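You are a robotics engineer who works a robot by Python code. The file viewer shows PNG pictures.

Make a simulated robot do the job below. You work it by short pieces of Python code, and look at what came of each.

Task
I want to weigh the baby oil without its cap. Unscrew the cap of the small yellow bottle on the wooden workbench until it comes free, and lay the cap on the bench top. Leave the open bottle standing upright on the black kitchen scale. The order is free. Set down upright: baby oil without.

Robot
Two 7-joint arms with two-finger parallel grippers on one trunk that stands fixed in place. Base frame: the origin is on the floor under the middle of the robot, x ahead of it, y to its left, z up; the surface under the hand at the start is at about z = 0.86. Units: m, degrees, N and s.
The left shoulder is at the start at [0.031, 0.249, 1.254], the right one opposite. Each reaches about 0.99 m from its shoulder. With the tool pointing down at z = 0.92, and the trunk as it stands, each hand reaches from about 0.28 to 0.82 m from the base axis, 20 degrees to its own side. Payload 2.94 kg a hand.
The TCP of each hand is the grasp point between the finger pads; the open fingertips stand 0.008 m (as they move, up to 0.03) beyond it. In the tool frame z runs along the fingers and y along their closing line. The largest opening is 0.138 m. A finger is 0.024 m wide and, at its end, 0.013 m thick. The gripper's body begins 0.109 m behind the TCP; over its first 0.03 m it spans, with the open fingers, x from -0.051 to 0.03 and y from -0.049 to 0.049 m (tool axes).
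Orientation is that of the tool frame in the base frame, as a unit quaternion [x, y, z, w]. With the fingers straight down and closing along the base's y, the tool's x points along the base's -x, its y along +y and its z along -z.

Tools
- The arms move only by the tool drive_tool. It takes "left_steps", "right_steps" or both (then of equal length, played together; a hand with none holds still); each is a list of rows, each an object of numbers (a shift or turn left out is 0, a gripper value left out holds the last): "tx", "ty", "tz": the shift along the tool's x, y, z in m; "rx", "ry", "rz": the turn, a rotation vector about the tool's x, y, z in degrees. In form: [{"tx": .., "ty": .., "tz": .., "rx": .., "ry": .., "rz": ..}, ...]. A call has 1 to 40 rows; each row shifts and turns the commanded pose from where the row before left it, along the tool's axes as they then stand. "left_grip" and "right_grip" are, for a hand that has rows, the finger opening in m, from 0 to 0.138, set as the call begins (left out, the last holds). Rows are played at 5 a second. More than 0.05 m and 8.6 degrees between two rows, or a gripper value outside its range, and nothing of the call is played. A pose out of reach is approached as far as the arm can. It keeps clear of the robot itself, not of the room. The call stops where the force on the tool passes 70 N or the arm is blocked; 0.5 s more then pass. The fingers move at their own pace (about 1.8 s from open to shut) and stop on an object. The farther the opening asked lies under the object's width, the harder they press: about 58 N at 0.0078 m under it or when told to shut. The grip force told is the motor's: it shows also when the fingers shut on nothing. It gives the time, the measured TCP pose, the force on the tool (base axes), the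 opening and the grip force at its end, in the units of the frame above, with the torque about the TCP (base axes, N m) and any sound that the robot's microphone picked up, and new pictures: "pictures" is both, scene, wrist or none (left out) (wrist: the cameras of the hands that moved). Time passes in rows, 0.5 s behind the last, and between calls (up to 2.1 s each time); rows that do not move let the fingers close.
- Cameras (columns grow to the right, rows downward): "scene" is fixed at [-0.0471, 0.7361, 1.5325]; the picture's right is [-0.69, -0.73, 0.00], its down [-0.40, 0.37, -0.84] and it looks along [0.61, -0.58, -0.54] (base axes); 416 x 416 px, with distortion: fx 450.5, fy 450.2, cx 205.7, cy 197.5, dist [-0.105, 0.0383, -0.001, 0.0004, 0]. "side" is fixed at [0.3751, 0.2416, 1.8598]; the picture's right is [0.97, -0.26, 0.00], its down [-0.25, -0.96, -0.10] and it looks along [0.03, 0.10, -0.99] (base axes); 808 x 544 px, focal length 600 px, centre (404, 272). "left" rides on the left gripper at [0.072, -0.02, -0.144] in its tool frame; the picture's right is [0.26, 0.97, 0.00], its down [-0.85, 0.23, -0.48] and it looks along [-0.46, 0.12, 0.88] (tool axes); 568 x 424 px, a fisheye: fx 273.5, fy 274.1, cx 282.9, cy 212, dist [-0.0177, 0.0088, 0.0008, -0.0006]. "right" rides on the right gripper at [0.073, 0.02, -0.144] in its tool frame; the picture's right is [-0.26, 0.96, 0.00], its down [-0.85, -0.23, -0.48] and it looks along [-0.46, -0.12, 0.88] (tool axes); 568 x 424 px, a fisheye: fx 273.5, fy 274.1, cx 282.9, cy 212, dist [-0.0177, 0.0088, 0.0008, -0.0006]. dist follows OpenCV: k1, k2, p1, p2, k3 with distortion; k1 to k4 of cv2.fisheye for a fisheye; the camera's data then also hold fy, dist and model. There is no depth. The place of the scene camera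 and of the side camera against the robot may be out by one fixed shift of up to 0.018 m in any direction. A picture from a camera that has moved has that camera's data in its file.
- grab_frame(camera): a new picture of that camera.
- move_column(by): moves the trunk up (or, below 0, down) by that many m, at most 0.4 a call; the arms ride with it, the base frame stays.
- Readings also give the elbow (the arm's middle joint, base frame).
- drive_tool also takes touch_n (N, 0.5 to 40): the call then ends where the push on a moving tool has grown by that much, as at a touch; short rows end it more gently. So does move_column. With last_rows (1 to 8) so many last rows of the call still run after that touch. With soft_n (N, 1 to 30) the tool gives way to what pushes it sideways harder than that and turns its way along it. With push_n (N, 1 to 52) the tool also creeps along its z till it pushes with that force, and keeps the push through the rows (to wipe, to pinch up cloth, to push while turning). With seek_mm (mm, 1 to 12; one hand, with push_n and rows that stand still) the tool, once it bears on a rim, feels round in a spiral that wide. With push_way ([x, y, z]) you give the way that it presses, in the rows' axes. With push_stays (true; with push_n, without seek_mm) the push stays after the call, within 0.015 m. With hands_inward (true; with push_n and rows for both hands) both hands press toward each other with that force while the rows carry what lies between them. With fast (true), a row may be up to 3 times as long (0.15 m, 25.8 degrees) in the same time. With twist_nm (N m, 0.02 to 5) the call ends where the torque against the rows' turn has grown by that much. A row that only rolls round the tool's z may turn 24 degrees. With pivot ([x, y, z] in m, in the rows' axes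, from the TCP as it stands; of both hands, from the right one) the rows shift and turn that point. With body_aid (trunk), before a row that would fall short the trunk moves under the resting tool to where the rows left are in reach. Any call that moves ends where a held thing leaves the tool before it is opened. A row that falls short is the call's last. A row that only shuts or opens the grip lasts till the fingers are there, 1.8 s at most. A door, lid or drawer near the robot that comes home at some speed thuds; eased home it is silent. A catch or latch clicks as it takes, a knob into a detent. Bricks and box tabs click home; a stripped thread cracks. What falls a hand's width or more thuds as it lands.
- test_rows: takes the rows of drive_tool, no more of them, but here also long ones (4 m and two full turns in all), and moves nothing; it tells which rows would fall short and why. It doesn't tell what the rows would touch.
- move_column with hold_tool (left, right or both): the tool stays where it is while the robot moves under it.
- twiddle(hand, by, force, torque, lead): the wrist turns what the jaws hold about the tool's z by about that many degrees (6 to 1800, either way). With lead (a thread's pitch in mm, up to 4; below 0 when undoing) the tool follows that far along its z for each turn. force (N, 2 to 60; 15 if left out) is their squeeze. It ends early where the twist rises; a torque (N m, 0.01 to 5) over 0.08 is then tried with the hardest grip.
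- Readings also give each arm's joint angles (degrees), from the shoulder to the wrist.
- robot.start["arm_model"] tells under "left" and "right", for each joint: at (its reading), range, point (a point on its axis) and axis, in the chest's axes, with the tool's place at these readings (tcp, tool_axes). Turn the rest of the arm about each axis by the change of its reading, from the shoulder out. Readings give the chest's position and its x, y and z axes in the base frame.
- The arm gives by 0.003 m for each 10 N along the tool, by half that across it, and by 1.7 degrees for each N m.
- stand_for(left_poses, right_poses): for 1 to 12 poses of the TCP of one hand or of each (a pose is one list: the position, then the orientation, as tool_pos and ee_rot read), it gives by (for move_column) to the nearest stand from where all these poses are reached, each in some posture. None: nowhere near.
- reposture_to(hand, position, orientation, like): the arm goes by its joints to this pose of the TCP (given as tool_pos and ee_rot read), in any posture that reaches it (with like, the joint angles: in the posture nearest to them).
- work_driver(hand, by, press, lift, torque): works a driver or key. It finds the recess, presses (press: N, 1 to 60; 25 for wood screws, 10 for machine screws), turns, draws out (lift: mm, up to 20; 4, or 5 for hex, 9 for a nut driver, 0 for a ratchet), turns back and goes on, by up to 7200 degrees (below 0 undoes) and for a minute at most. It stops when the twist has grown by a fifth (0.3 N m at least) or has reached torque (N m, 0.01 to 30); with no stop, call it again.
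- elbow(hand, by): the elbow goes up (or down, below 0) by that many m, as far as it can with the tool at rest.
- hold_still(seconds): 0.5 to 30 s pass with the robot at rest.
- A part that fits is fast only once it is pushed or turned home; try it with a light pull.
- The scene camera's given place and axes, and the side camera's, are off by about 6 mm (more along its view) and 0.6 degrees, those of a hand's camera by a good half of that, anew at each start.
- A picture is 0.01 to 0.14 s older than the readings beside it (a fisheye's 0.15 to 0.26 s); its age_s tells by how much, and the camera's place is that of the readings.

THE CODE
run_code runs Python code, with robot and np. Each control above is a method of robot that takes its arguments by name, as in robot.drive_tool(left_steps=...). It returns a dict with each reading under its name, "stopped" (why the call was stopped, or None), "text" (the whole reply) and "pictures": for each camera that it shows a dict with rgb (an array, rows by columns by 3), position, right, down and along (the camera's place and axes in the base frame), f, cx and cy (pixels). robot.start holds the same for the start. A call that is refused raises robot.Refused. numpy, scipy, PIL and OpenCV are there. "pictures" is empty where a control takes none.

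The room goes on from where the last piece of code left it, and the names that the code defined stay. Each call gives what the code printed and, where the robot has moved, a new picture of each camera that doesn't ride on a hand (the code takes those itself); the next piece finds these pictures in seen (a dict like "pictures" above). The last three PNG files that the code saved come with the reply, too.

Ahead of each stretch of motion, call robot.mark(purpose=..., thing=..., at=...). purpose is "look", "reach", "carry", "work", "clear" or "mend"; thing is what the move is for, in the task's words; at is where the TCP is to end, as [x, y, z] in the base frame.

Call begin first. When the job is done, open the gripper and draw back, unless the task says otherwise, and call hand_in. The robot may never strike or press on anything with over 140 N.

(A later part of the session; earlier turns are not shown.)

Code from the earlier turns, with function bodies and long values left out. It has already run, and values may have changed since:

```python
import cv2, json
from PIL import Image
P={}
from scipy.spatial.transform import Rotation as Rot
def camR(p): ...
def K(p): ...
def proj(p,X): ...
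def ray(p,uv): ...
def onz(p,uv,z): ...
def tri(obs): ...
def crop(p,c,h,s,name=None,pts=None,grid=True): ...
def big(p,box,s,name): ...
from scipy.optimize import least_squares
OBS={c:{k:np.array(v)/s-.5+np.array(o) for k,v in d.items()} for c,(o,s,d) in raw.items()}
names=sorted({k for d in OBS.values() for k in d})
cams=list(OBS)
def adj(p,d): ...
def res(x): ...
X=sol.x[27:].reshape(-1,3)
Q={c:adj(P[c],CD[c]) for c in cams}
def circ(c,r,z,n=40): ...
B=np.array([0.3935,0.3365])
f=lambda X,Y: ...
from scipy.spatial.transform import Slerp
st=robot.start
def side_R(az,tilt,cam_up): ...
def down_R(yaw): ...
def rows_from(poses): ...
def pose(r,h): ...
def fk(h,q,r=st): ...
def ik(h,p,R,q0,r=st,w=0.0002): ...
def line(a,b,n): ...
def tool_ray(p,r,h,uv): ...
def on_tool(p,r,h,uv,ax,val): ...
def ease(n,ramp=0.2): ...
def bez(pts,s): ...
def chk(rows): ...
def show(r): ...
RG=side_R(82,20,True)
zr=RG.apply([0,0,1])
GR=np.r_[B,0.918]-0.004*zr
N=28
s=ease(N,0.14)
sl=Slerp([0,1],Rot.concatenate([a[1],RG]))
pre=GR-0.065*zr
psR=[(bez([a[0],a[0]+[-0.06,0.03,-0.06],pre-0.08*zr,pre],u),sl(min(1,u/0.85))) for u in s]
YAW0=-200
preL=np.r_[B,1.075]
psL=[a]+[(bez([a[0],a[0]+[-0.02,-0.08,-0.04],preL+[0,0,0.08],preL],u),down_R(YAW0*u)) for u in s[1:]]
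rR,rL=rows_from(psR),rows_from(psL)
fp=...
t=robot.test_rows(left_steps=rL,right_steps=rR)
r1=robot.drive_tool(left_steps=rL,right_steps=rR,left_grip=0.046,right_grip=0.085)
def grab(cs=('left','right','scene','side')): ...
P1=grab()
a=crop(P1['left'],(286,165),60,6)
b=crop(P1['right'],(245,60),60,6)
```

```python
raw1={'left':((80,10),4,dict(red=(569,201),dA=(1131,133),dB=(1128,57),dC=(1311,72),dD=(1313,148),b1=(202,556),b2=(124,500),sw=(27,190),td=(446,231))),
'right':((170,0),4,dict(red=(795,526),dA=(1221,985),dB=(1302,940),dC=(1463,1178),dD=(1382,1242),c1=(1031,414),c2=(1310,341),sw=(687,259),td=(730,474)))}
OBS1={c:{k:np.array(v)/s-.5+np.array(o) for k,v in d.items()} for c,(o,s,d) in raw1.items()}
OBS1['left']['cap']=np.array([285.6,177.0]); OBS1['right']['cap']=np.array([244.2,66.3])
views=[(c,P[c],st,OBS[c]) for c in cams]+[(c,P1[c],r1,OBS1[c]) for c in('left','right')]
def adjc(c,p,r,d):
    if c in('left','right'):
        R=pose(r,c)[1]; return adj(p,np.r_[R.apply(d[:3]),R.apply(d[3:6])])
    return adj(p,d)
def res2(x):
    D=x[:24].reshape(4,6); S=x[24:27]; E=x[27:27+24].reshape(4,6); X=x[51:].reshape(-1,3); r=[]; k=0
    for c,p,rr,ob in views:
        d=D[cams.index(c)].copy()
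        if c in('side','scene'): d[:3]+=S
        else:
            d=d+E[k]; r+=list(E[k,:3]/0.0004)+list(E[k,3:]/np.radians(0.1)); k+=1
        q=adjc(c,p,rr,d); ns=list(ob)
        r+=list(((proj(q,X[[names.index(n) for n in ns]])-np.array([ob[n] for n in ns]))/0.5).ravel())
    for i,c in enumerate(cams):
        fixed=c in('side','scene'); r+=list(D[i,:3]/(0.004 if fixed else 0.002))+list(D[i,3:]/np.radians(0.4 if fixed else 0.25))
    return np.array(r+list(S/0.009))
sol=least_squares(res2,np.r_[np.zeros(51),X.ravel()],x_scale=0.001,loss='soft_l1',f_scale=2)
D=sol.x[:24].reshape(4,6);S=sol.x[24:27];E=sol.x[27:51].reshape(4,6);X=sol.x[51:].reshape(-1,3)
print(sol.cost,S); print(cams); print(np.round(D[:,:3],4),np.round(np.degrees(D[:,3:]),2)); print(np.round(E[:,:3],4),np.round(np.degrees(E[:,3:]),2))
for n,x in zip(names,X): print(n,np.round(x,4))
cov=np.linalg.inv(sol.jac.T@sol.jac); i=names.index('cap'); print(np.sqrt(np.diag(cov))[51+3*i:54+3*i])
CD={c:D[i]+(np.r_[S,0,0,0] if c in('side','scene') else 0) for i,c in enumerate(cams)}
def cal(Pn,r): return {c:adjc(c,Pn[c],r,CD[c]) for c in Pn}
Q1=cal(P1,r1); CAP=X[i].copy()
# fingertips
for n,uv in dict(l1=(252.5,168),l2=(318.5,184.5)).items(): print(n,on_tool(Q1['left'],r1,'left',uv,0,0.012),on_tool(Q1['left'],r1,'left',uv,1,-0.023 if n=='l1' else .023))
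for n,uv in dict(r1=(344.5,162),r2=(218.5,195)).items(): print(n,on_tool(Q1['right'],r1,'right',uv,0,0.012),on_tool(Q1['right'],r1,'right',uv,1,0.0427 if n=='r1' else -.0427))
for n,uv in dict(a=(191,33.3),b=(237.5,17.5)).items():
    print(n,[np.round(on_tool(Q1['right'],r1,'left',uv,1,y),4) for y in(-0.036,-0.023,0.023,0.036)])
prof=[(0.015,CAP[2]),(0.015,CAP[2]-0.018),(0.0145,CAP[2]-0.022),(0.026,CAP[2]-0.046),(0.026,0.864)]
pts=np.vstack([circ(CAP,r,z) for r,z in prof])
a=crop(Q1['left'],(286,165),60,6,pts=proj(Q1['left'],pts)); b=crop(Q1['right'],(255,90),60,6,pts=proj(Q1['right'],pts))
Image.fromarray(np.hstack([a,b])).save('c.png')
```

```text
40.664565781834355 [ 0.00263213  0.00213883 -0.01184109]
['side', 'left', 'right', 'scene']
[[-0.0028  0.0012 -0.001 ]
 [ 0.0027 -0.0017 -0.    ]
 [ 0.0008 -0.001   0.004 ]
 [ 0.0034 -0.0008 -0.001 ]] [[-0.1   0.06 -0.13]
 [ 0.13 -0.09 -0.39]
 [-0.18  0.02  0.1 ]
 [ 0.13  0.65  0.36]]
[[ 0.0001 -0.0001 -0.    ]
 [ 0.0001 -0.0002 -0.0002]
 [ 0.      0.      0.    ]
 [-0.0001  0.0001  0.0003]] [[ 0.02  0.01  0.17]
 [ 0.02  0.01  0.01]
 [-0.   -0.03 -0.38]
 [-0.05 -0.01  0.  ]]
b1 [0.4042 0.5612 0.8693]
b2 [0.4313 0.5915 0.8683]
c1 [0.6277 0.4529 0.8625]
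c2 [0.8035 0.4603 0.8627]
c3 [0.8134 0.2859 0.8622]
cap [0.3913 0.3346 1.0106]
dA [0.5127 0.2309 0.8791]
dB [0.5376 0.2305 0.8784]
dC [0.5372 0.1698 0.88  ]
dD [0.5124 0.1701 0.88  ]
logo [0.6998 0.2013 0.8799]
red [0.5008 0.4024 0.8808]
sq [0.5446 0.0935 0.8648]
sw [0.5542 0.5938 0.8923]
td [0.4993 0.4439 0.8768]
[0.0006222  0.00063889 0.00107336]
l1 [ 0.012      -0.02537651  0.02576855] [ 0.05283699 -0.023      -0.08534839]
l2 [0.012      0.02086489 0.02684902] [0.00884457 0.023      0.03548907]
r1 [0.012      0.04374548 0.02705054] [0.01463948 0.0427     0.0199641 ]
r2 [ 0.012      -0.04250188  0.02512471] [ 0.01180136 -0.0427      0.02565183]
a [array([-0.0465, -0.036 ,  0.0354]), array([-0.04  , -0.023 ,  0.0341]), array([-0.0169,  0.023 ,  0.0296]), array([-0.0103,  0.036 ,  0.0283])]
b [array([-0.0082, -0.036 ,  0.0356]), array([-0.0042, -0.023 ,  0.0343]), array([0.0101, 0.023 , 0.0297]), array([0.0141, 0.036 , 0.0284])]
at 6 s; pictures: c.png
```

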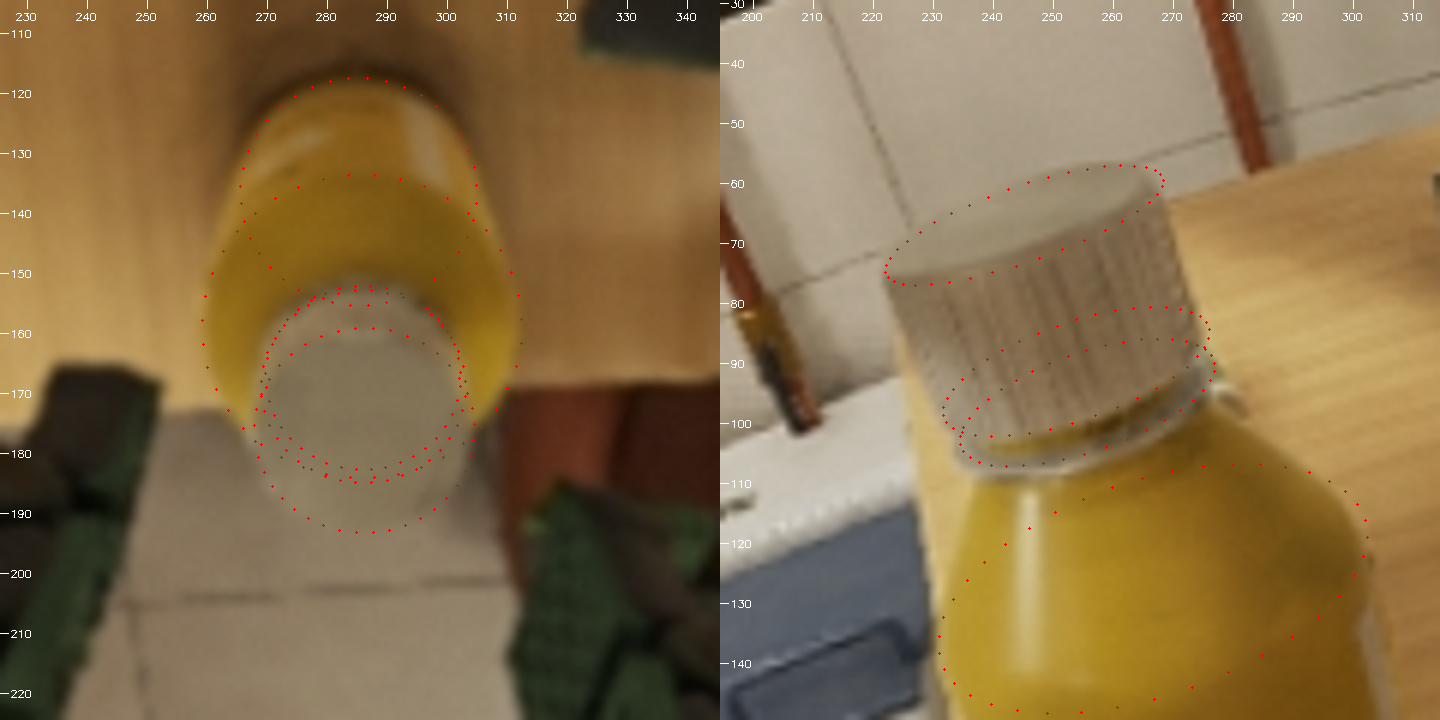

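```python
B=CAP[:2].copy()
GR=np.r_[B,0.918]-0.004*zr
def lin(a,b,n,ramp=0.3):
    sl=Slerp([0,1],Rot.concatenate([a[1],b[1]])); return [(a[0]+(b[0]-a[0])*u,sl(min(1,u))) for u in ease(n,ramp)]
a=pose(r1,'right'); rR=rows_from(lin(a,(GR,a[1]),7))
a=pose(r1,'left'); GL=np.r_[B+[-0.001,-0.0007],1.0245]; rL=rows_from(lin(a,(GL,a[1]),7))
robot.mark(purpose='reach',thing='small yellow bottle and its cap',at=[float(v) for v in GR])
r2=robot.drive_tool(left_steps=rL,right_steps=rR); show(r2)
P2=grab(); Q2=cal(P2,r2)
for c in('left','right'): Image.fromarray(P2[c]['rgb']).resize((1136,848),Image.LANCZOS).save(c+'.png')
pts=np.vstack([circ(CAP,r,z) for r,z in prof[:2]])
a=crop(Q2['left'],(286,195),70,5,pts=proj(Q2['left'],pts)); b=crop(Q2['right'],(235,70),70,5,pts=proj(Q2['right'],pts))
Image.fromarray(np.hstack([a,b])).save('c.png')
```

```text
time: 8.1
left_tool_pos: [0.3883, 0.3336, 1.0255]
left_ee_rot: [0.984, -0.176, -0.001, -0.001]
left_force: [0.6, -0.3, -0.5]
left_wrist_torque: [-0.02, 0.01, -0.02]
left_gripper_width: 0.0465
left_grasp_force: 0.3
left_joint angles: [-38.6, 129.7, 36.9, 138.5, 106.0, -58.5, -141.6]
left_elbow: [0.1527, 0.5366, 1.4573]
right_tool_pos: [0.3921, 0.3329, 0.9202]
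right_ee_rot: [0.619, 0.538, 0.431, -0.377]
right_force: [-0.7, 0.5, -0.2]
right_wrist_torque: [0.01, -0.01, 0.01]
right_gripper_width: 0.0854
right_grasp_force: 0.2
right_joint angles: [45.6, 10.6, -64.2, 89.0, -123.2, 25.4, -14.7]
right_elbow: [0.3148, -0.2514, 0.9893]
left joints allow a turn about the tool's z of: [30.0, -320.0]
right joints allow a turn about the tool's z of: [100.0, -230.0]
trunk travel left (down, up): [-0.425, 0.309]
chest position: [0.0165, 0.0006, 1.2541]
chest axes: [[0.999, 0.0, -0.045], [0.0, 1.0, -0.0004], [0.045, 0.0004, 0.999]]
at 8 s; pictures: scene, side, left.png, right.png, c.png
```

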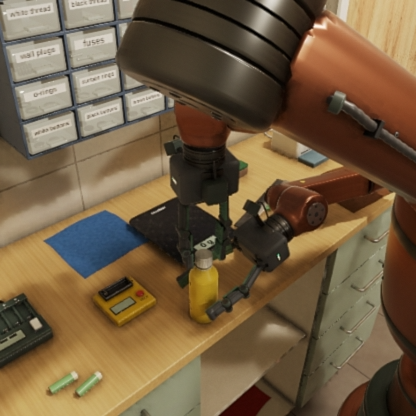

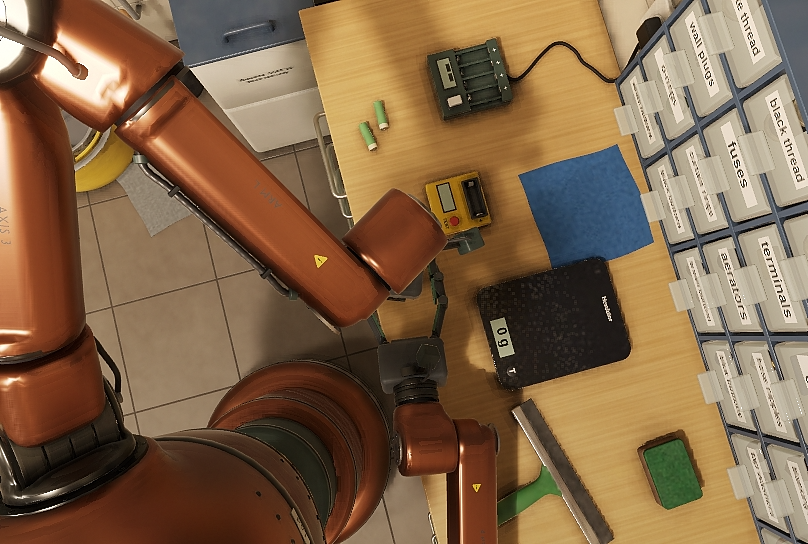

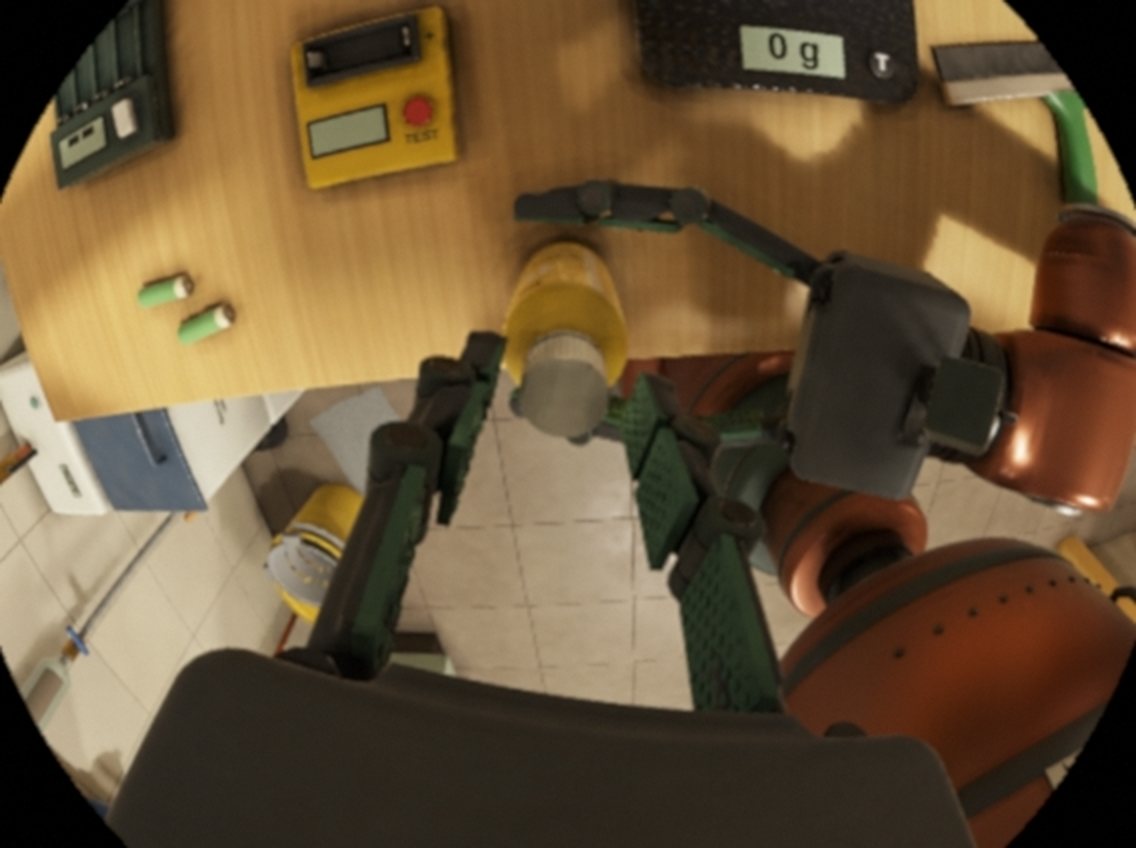

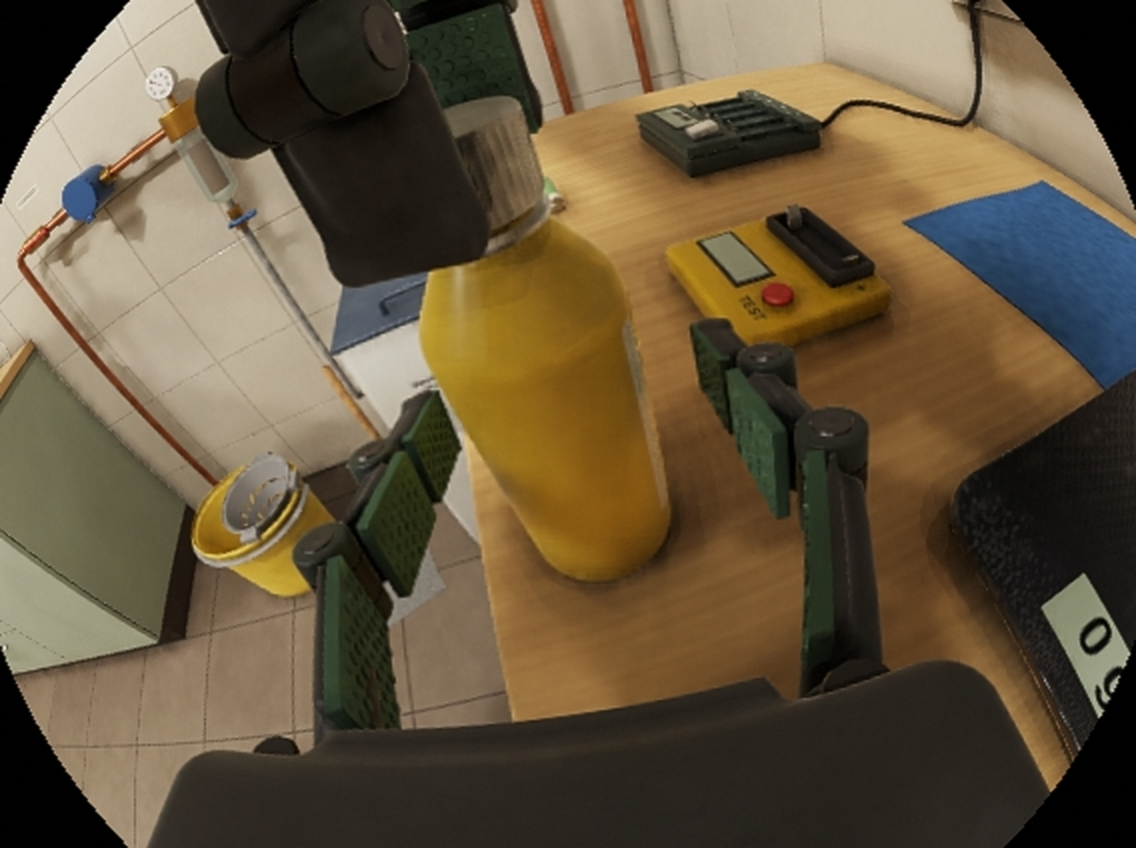

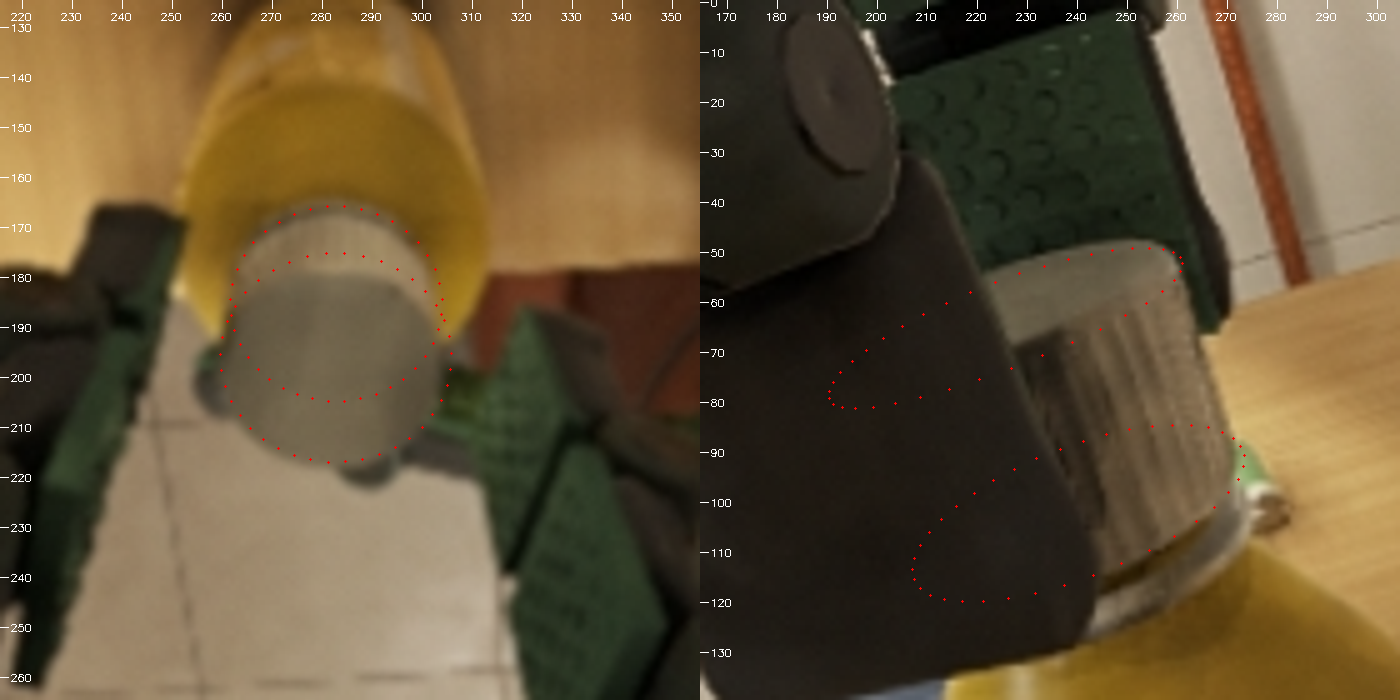

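```python
for n,uv in dict(l1=(252.5,168),l2=(320,185.5)).items(): print(n,on_tool(Q2['left'],r2,'left',uv,0,0.012), on_tool(P2['left'],r2,'left',uv,0,0.012))
print('cap in left tool',on_tool(Q2['left'],r2,'left',(282,197.5),2,0.015),on_tool(P2['left'],r2,'left',(282,197.5),2,0.015))
for h in('left','right'):
    t,R=pose(r2,h); print(h,R.inv().apply(CAP-t), R.inv().apply(np.r_[B,0.919]-t))
for n,uv in dict(a=(171,142.5),b=(241.5,128)).items(): print(n,np.round(on_tool(Q2['right'],r2,'left',uv,1,0.0345),4))
print('far tip',np.round(on_tool(Q2['right'],r2,'left',(268,66),1,-0.023),4))
pts=np.vstack([circ(CAP,r,z,80) for r,z in [(0.0255,0.964),(0.0255,0.919),(0.0255,0.864)]])
crop(Q2['right'],(280,190),120,5,'a.png',pts=proj(Q2['right'],pts))
crop(Q2['left'],(285,170),100,6,'b.png',pts=proj(Q2['left'],pts));
```

```text
l1 [ 0.012      -0.02566383  0.02753708] [ 0.012      -0.02386982  0.02107476]
l2 [0.012      0.02207832 0.02759097] [0.012      0.02183794 0.02018464]
cap in left tool [ 0.00187777 -0.0023238   0.015     ] [-0.00067282 -0.00076638  0.015     ]
left [ 0.00251529 -0.00200495  0.01491366] [ 0.00272792 -0.00185684  0.1064971 ]
right [ 0.08540496 -0.00127014 -0.02961827] [-0.00057073 -0.00099828  0.00193642]
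a [-0.0106  0.0345  0.0252]
b [0.0152 0.0345 0.0257]
far tip [ 0.0136 -0.023   0.0272]
at 8 s; pictures: a.png, b.png
```

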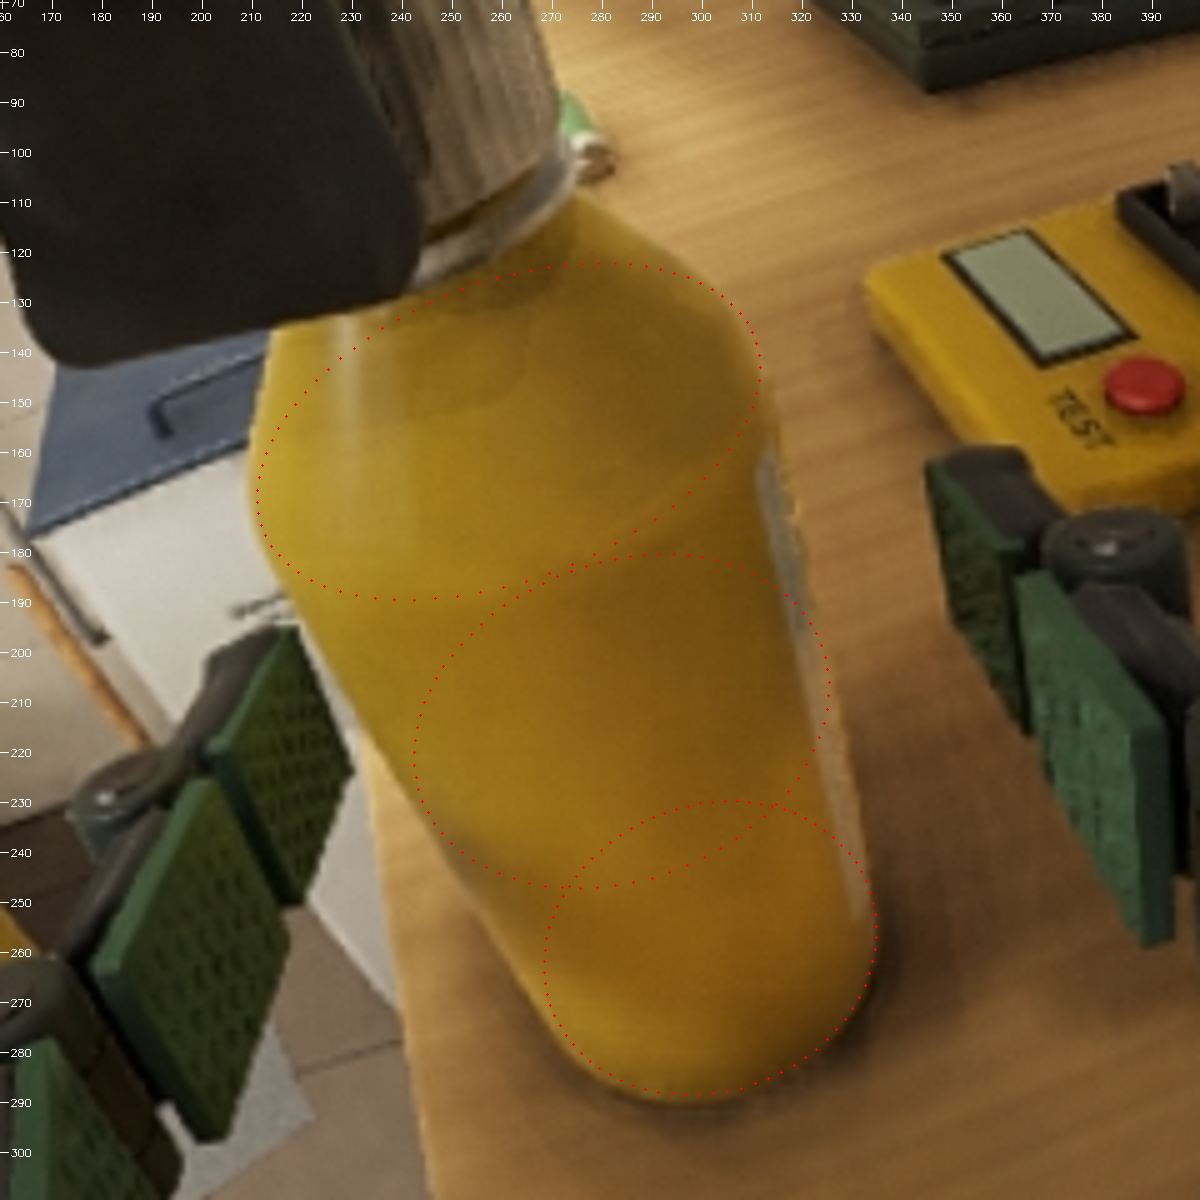

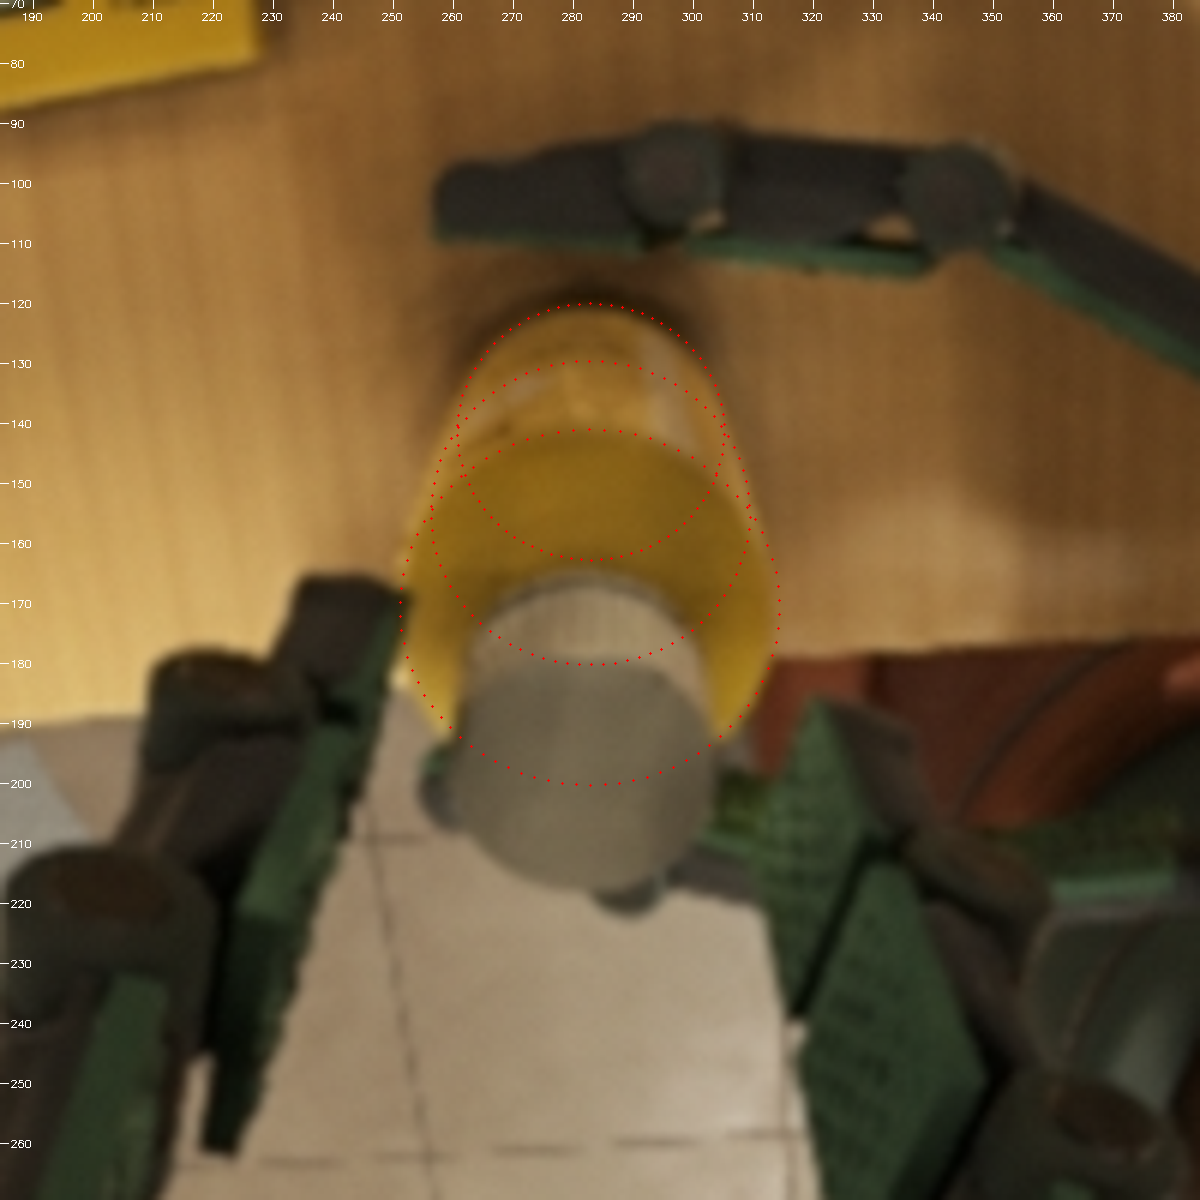

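```python
robot.mark(purpose='reach',thing='small yellow bottle',at=[0.391,0.333,0.92])
r3=robot.drive_tool(right_steps=[{'ty':-0.0012},{},{},{}],left_steps=[{'tz':0.002,'tx':0.0007,'ty':-0.0004},{},{},{}],right_grip=0.0445); show(r3)
if 0.045<r3['right_gripper_width']<0.056 and r3['right_grasp_force']>15:
    robot.mark(purpose='reach',thing='cap of the small yellow bottle',at=[0.39,0.334,1.023])
    r4=robot.drive_tool(left_steps=[{},{},{}],left_grip=0.021); show(r4)
P4=grab()
for c in('left','right'): Image.fromarray(P4[c]['rgb']).resize((1136,848),Image.LANCZOS).save(c+'.png')
```

```text
time: 10.0
left_tool_pos: [0.3905, 0.3345, 1.0246]
left_ee_rot: [0.984, -0.176, -0.001, -0.001]
left_force: [0.7, -0.7, -0.2]
left_mean force: [-0.05, -0.17, -0.05]
left_wrist_torque: [-0.02, 0.01, -0.03]
left_gripper_width: 0.046
left_grasp_force: 0.2
left_joint angles: [-39.0, 130.0, 36.9, 138.3, 105.7, -58.0, -141.6]
left_elbow: [0.1552, 0.5368, 1.4592]
right_tool_pos: [0.3922, 0.3329, 0.9197]
right_ee_rot: [0.62, 0.537, 0.431, -0.376]
right_force: [-0.5, -0.1, -0.7]
right_mean force: [-0.25, 0.01, -0.06]
right_wrist_torque: [0.01, 0.0, 0.01]
right_gripper_width: 0.0505
right_grasp_force: 33.0
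right_joint angles: [45.6, 10.6, -64.2, 89.0, -123.2, 25.5, -14.7]
right_elbow: [0.314, -0.2524, 0.9881]
left joints allow a turn about the tool's z of: [30.0, -320.0]
right joints allow a turn about the tool's z of: [100.0, -230.0]
trunk travel left (down, up): [-0.425, 0.309]
chest position: [0.0166, 0.0006, 1.2541]
chest axes: [[0.999, 0.0, -0.0451], [0.0, 1.0, -0.0004], [0.0451, 0.0004, 0.999]]
time: 11.6
left_tool_pos: [0.3906, 0.3347, 1.0245]
left_ee_rot: [0.984, -0.176, -0.001, 0.002]
left_force: [-0.6, -0.8, 0.8]
left_mean force: [-0.17, -0.32, 0.23]
left_wrist_torque: [-0.07, -0.01, 0.0]
left_gripper_width: 0.0291
left_grasp_force: 54.2
left_joint angles: [-39.0, 129.9, 36.9, 138.2, 105.9, -58.0, -141.8]
left_elbow: [0.1552, 0.5368, 1.4592]
right_tool_pos: [0.392, 0.3331, 0.92]
right_ee_rot: [0.62, 0.538, 0.43, -0.376]
right_force: [-0.5, 0.7, -0.6]
right_mean force: [0.08, 0.53, 0.12]
right_wrist_torque: [-0.04, 0.01, 0.03]
right_gripper_width: 0.0505
right_grasp_force: 32.3
right_joint angles: [45.6, 10.5, -64.1, 89.1, -123.4, 25.8, -14.5]
right_elbow: [0.314, -0.2524, 0.9881]
left joints allow a turn about the tool's z of: [30.0, -320.0]
trunk travel left (down, up): [-0.425, 0.309]
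chest position: [0.0166, 0.0006, 1.2541]
chest axes: [[0.999, 0.0, -0.0451], [0.0, 1.0, -0.0004], [0.0451, 0.0004, 0.999]]
at 12 s; pictures: scene, side, left.png, right.png
```

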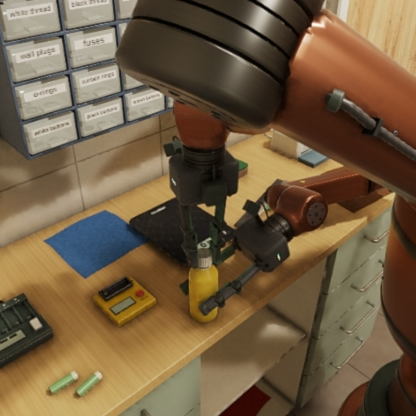

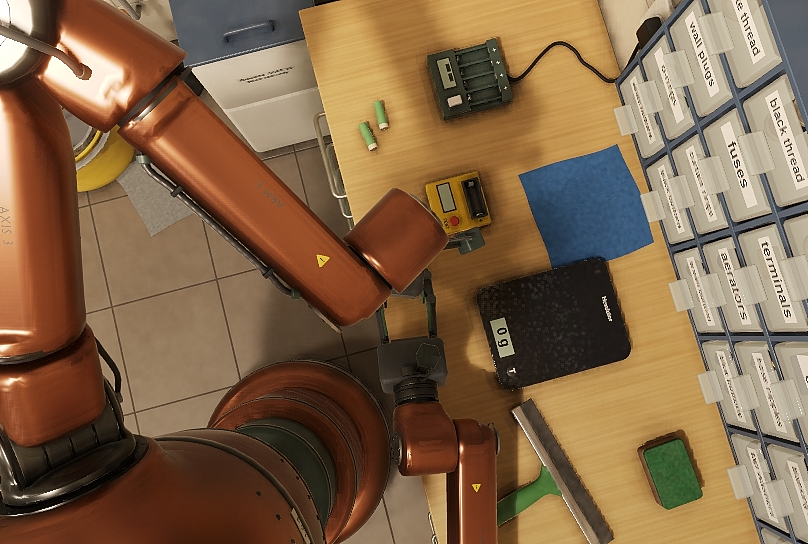

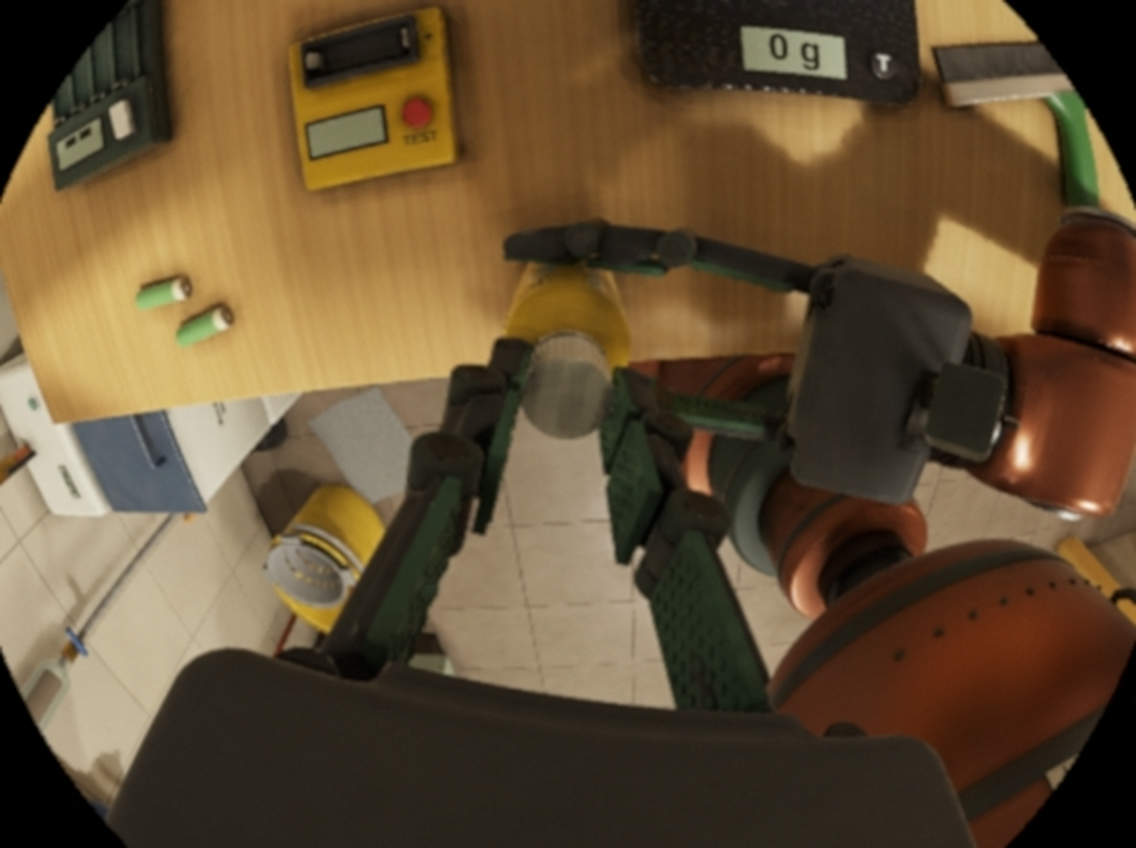

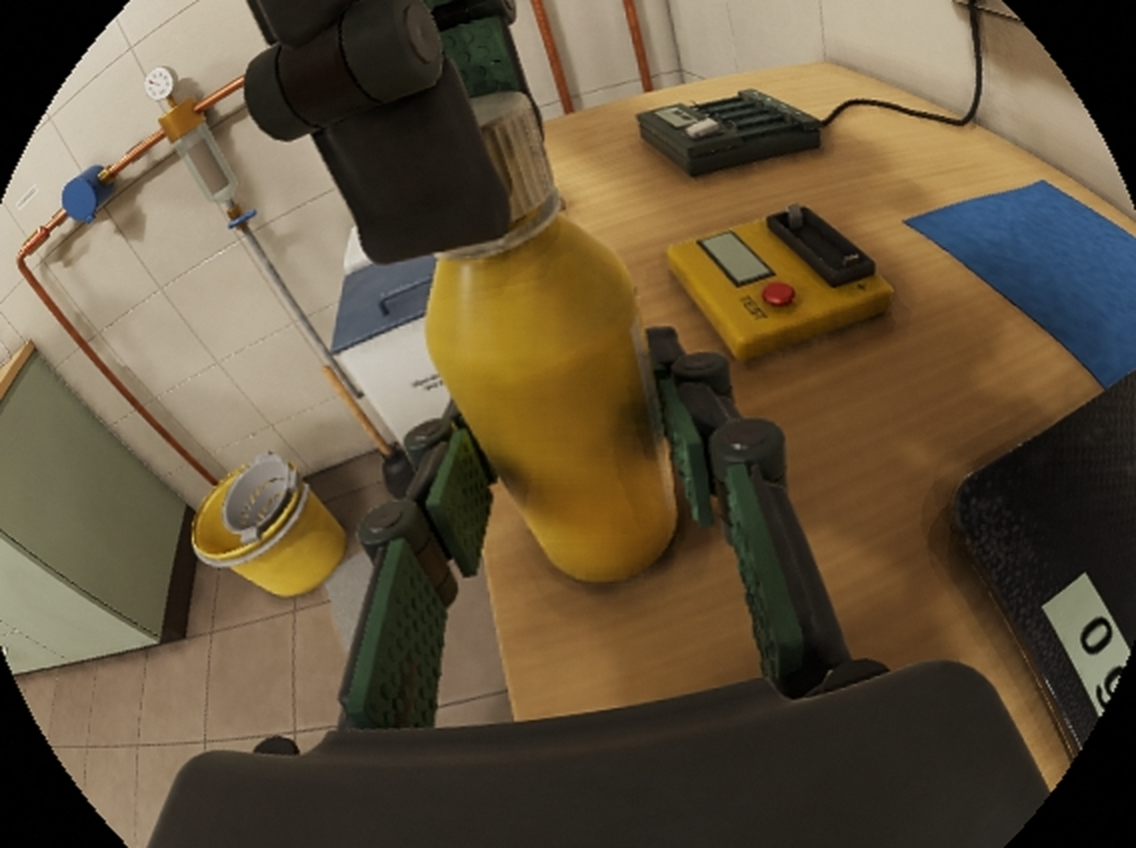

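```python
PITCH=0.003
def roll(degs): return [{'rz':-float(d),'tz':-PITCH*float(d)/360} for d in degs]
def brief(r,hs=('left','right')):
    print('t',r['time'],'stopped',r['stopped'])
    for h in hs: print(h,r[h+'_tool_pos'],r[h+'_ee_rot'],'F',r[h+'_force'],r.get(h+'_mean force'),'T',r[h+'_wrist_torque'],'w',r[h+'_gripper_width'],r[h+'_grasp_force'],'q',r[h+'_joint angles'])
    for l in r['text'].split('\n'):
        if not l.startswith(('left_','right_','time','trunk','chest')): print(l)
robot.mark(purpose='work',thing='cap of the small yellow bottle',at=[0.3906,0.3347,1.027])
r5=robot.drive_tool(left_steps=roll([3,5,8,11,14,17,17,15])); brief(r5)
P5=grab(('left','right'))
Image.fromarray(np.hstack([crop(P4['right'],(270,160),140,3),crop(P5['right'],(270,160),140,3)])).save('a.png')
Image.fromarray(P5['left']['rgb']).resize((1136,848),Image.LANCZOS).save('left.png')
```

```text
t 13.8 stopped None
left [0.3903, 0.3326, 1.025] [0.821, 0.571, -0.004, 0.004] F [-1.5, -5.5, 1.3] None T [-0.32, 0.01, -0.03] w 0.0291 54.0 q [-34.8, 132.2, 31.9, 138.4, 107.7, -54.8, -52.8]
right [0.3914, 0.3348, 0.92] [0.618, 0.539, 0.431, -0.376] F [0.9, 5.4, -0.2] None T [-0.2, 0.07, 0.03] w 0.049 31.3 q [45.8, 10.3, -64.4, 88.6, -123.0, 25.3, -14.9]
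left joints allow a turn about the tool's z of: [120.0, -230.0]
at 14 s; pictures: scene, side, a.png, left.png
```

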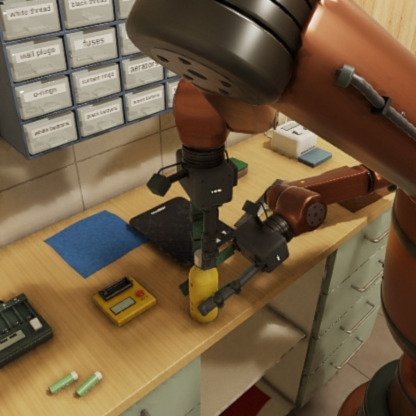

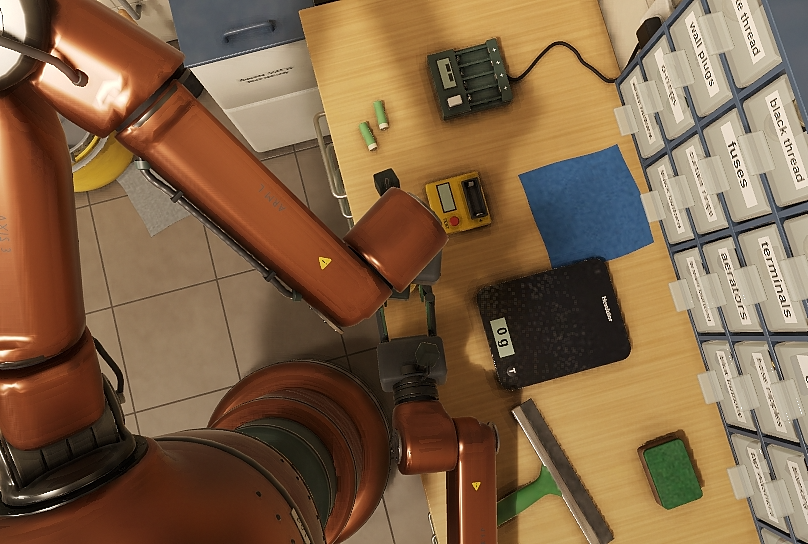

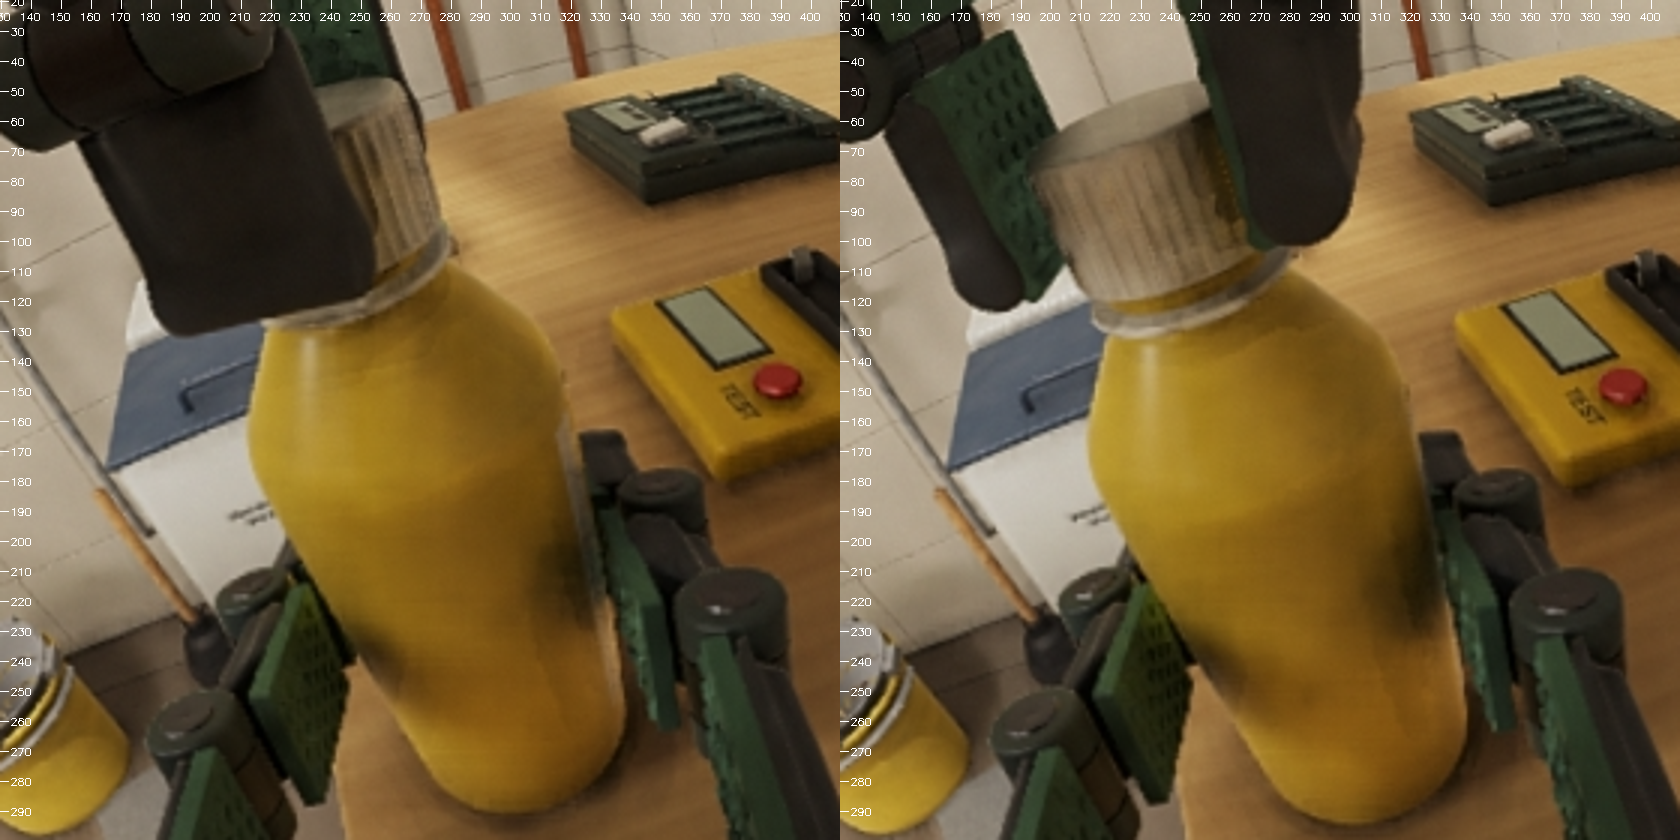

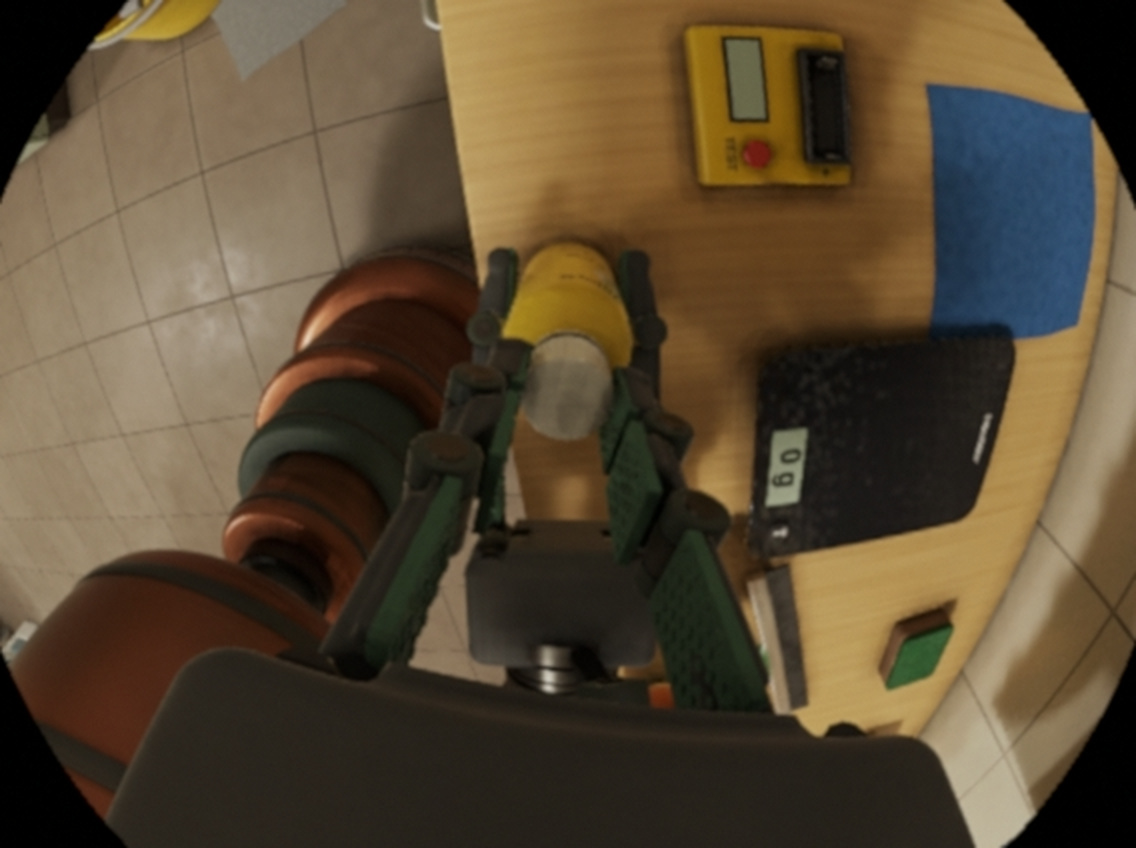

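```python
def unwrap(p,c,r,z0,z1,a0=-180,a1=180,s=3):
    A=np.radians(np.arange(a0,a1,1/s)); Z=np.linspace(z1,z0,int((z1-z0)/(r*np.radians(1/s))/2))
    AA,ZZ=np.meshgrid(A,Z); W=np.stack([c[0]+r*np.cos(AA),c[1]+r*np.sin(AA),ZZ],-1).reshape(-1,3)
    uv=proj(p,W).reshape(*AA.shape,2).astype(np.float32); im=cv2.remap(p['rgb'],uv[...,0],uv[...,1],cv2.INTER_CUBIC)
    vis=(np.cos(AA)*(p['position'][0]-c[0])+np.sin(AA)*(p['position'][1]-c[1]))>r
    im[~vis]=0
    for a in range(a0,a1,30): cv2.putText(im,str(a),(int((a-a0)*s),12),0,0.4,(255,255,255),1)
    return im
Q4=cal(P4,r4); Q5=cal(P5,r5)
Image.fromarray(np.vstack([unwrap(Q2['left'],B,0.0255,0.865,0.965),unwrap(Q5['left'],B+[0.001,-0.001],0.0255,0.865,0.965),unwrap(Q['left'],B+[0.002,0.002],0.0255,0.865,0.965)])).save('a.png')
Image.fromarray(np.hstack([crop(P4['left'],(284,175),60,6),crop(P5['left'],(284,175),60,6)])).save('b.png')
```

```text
at 14 s; pictures: a.png, b.png
```

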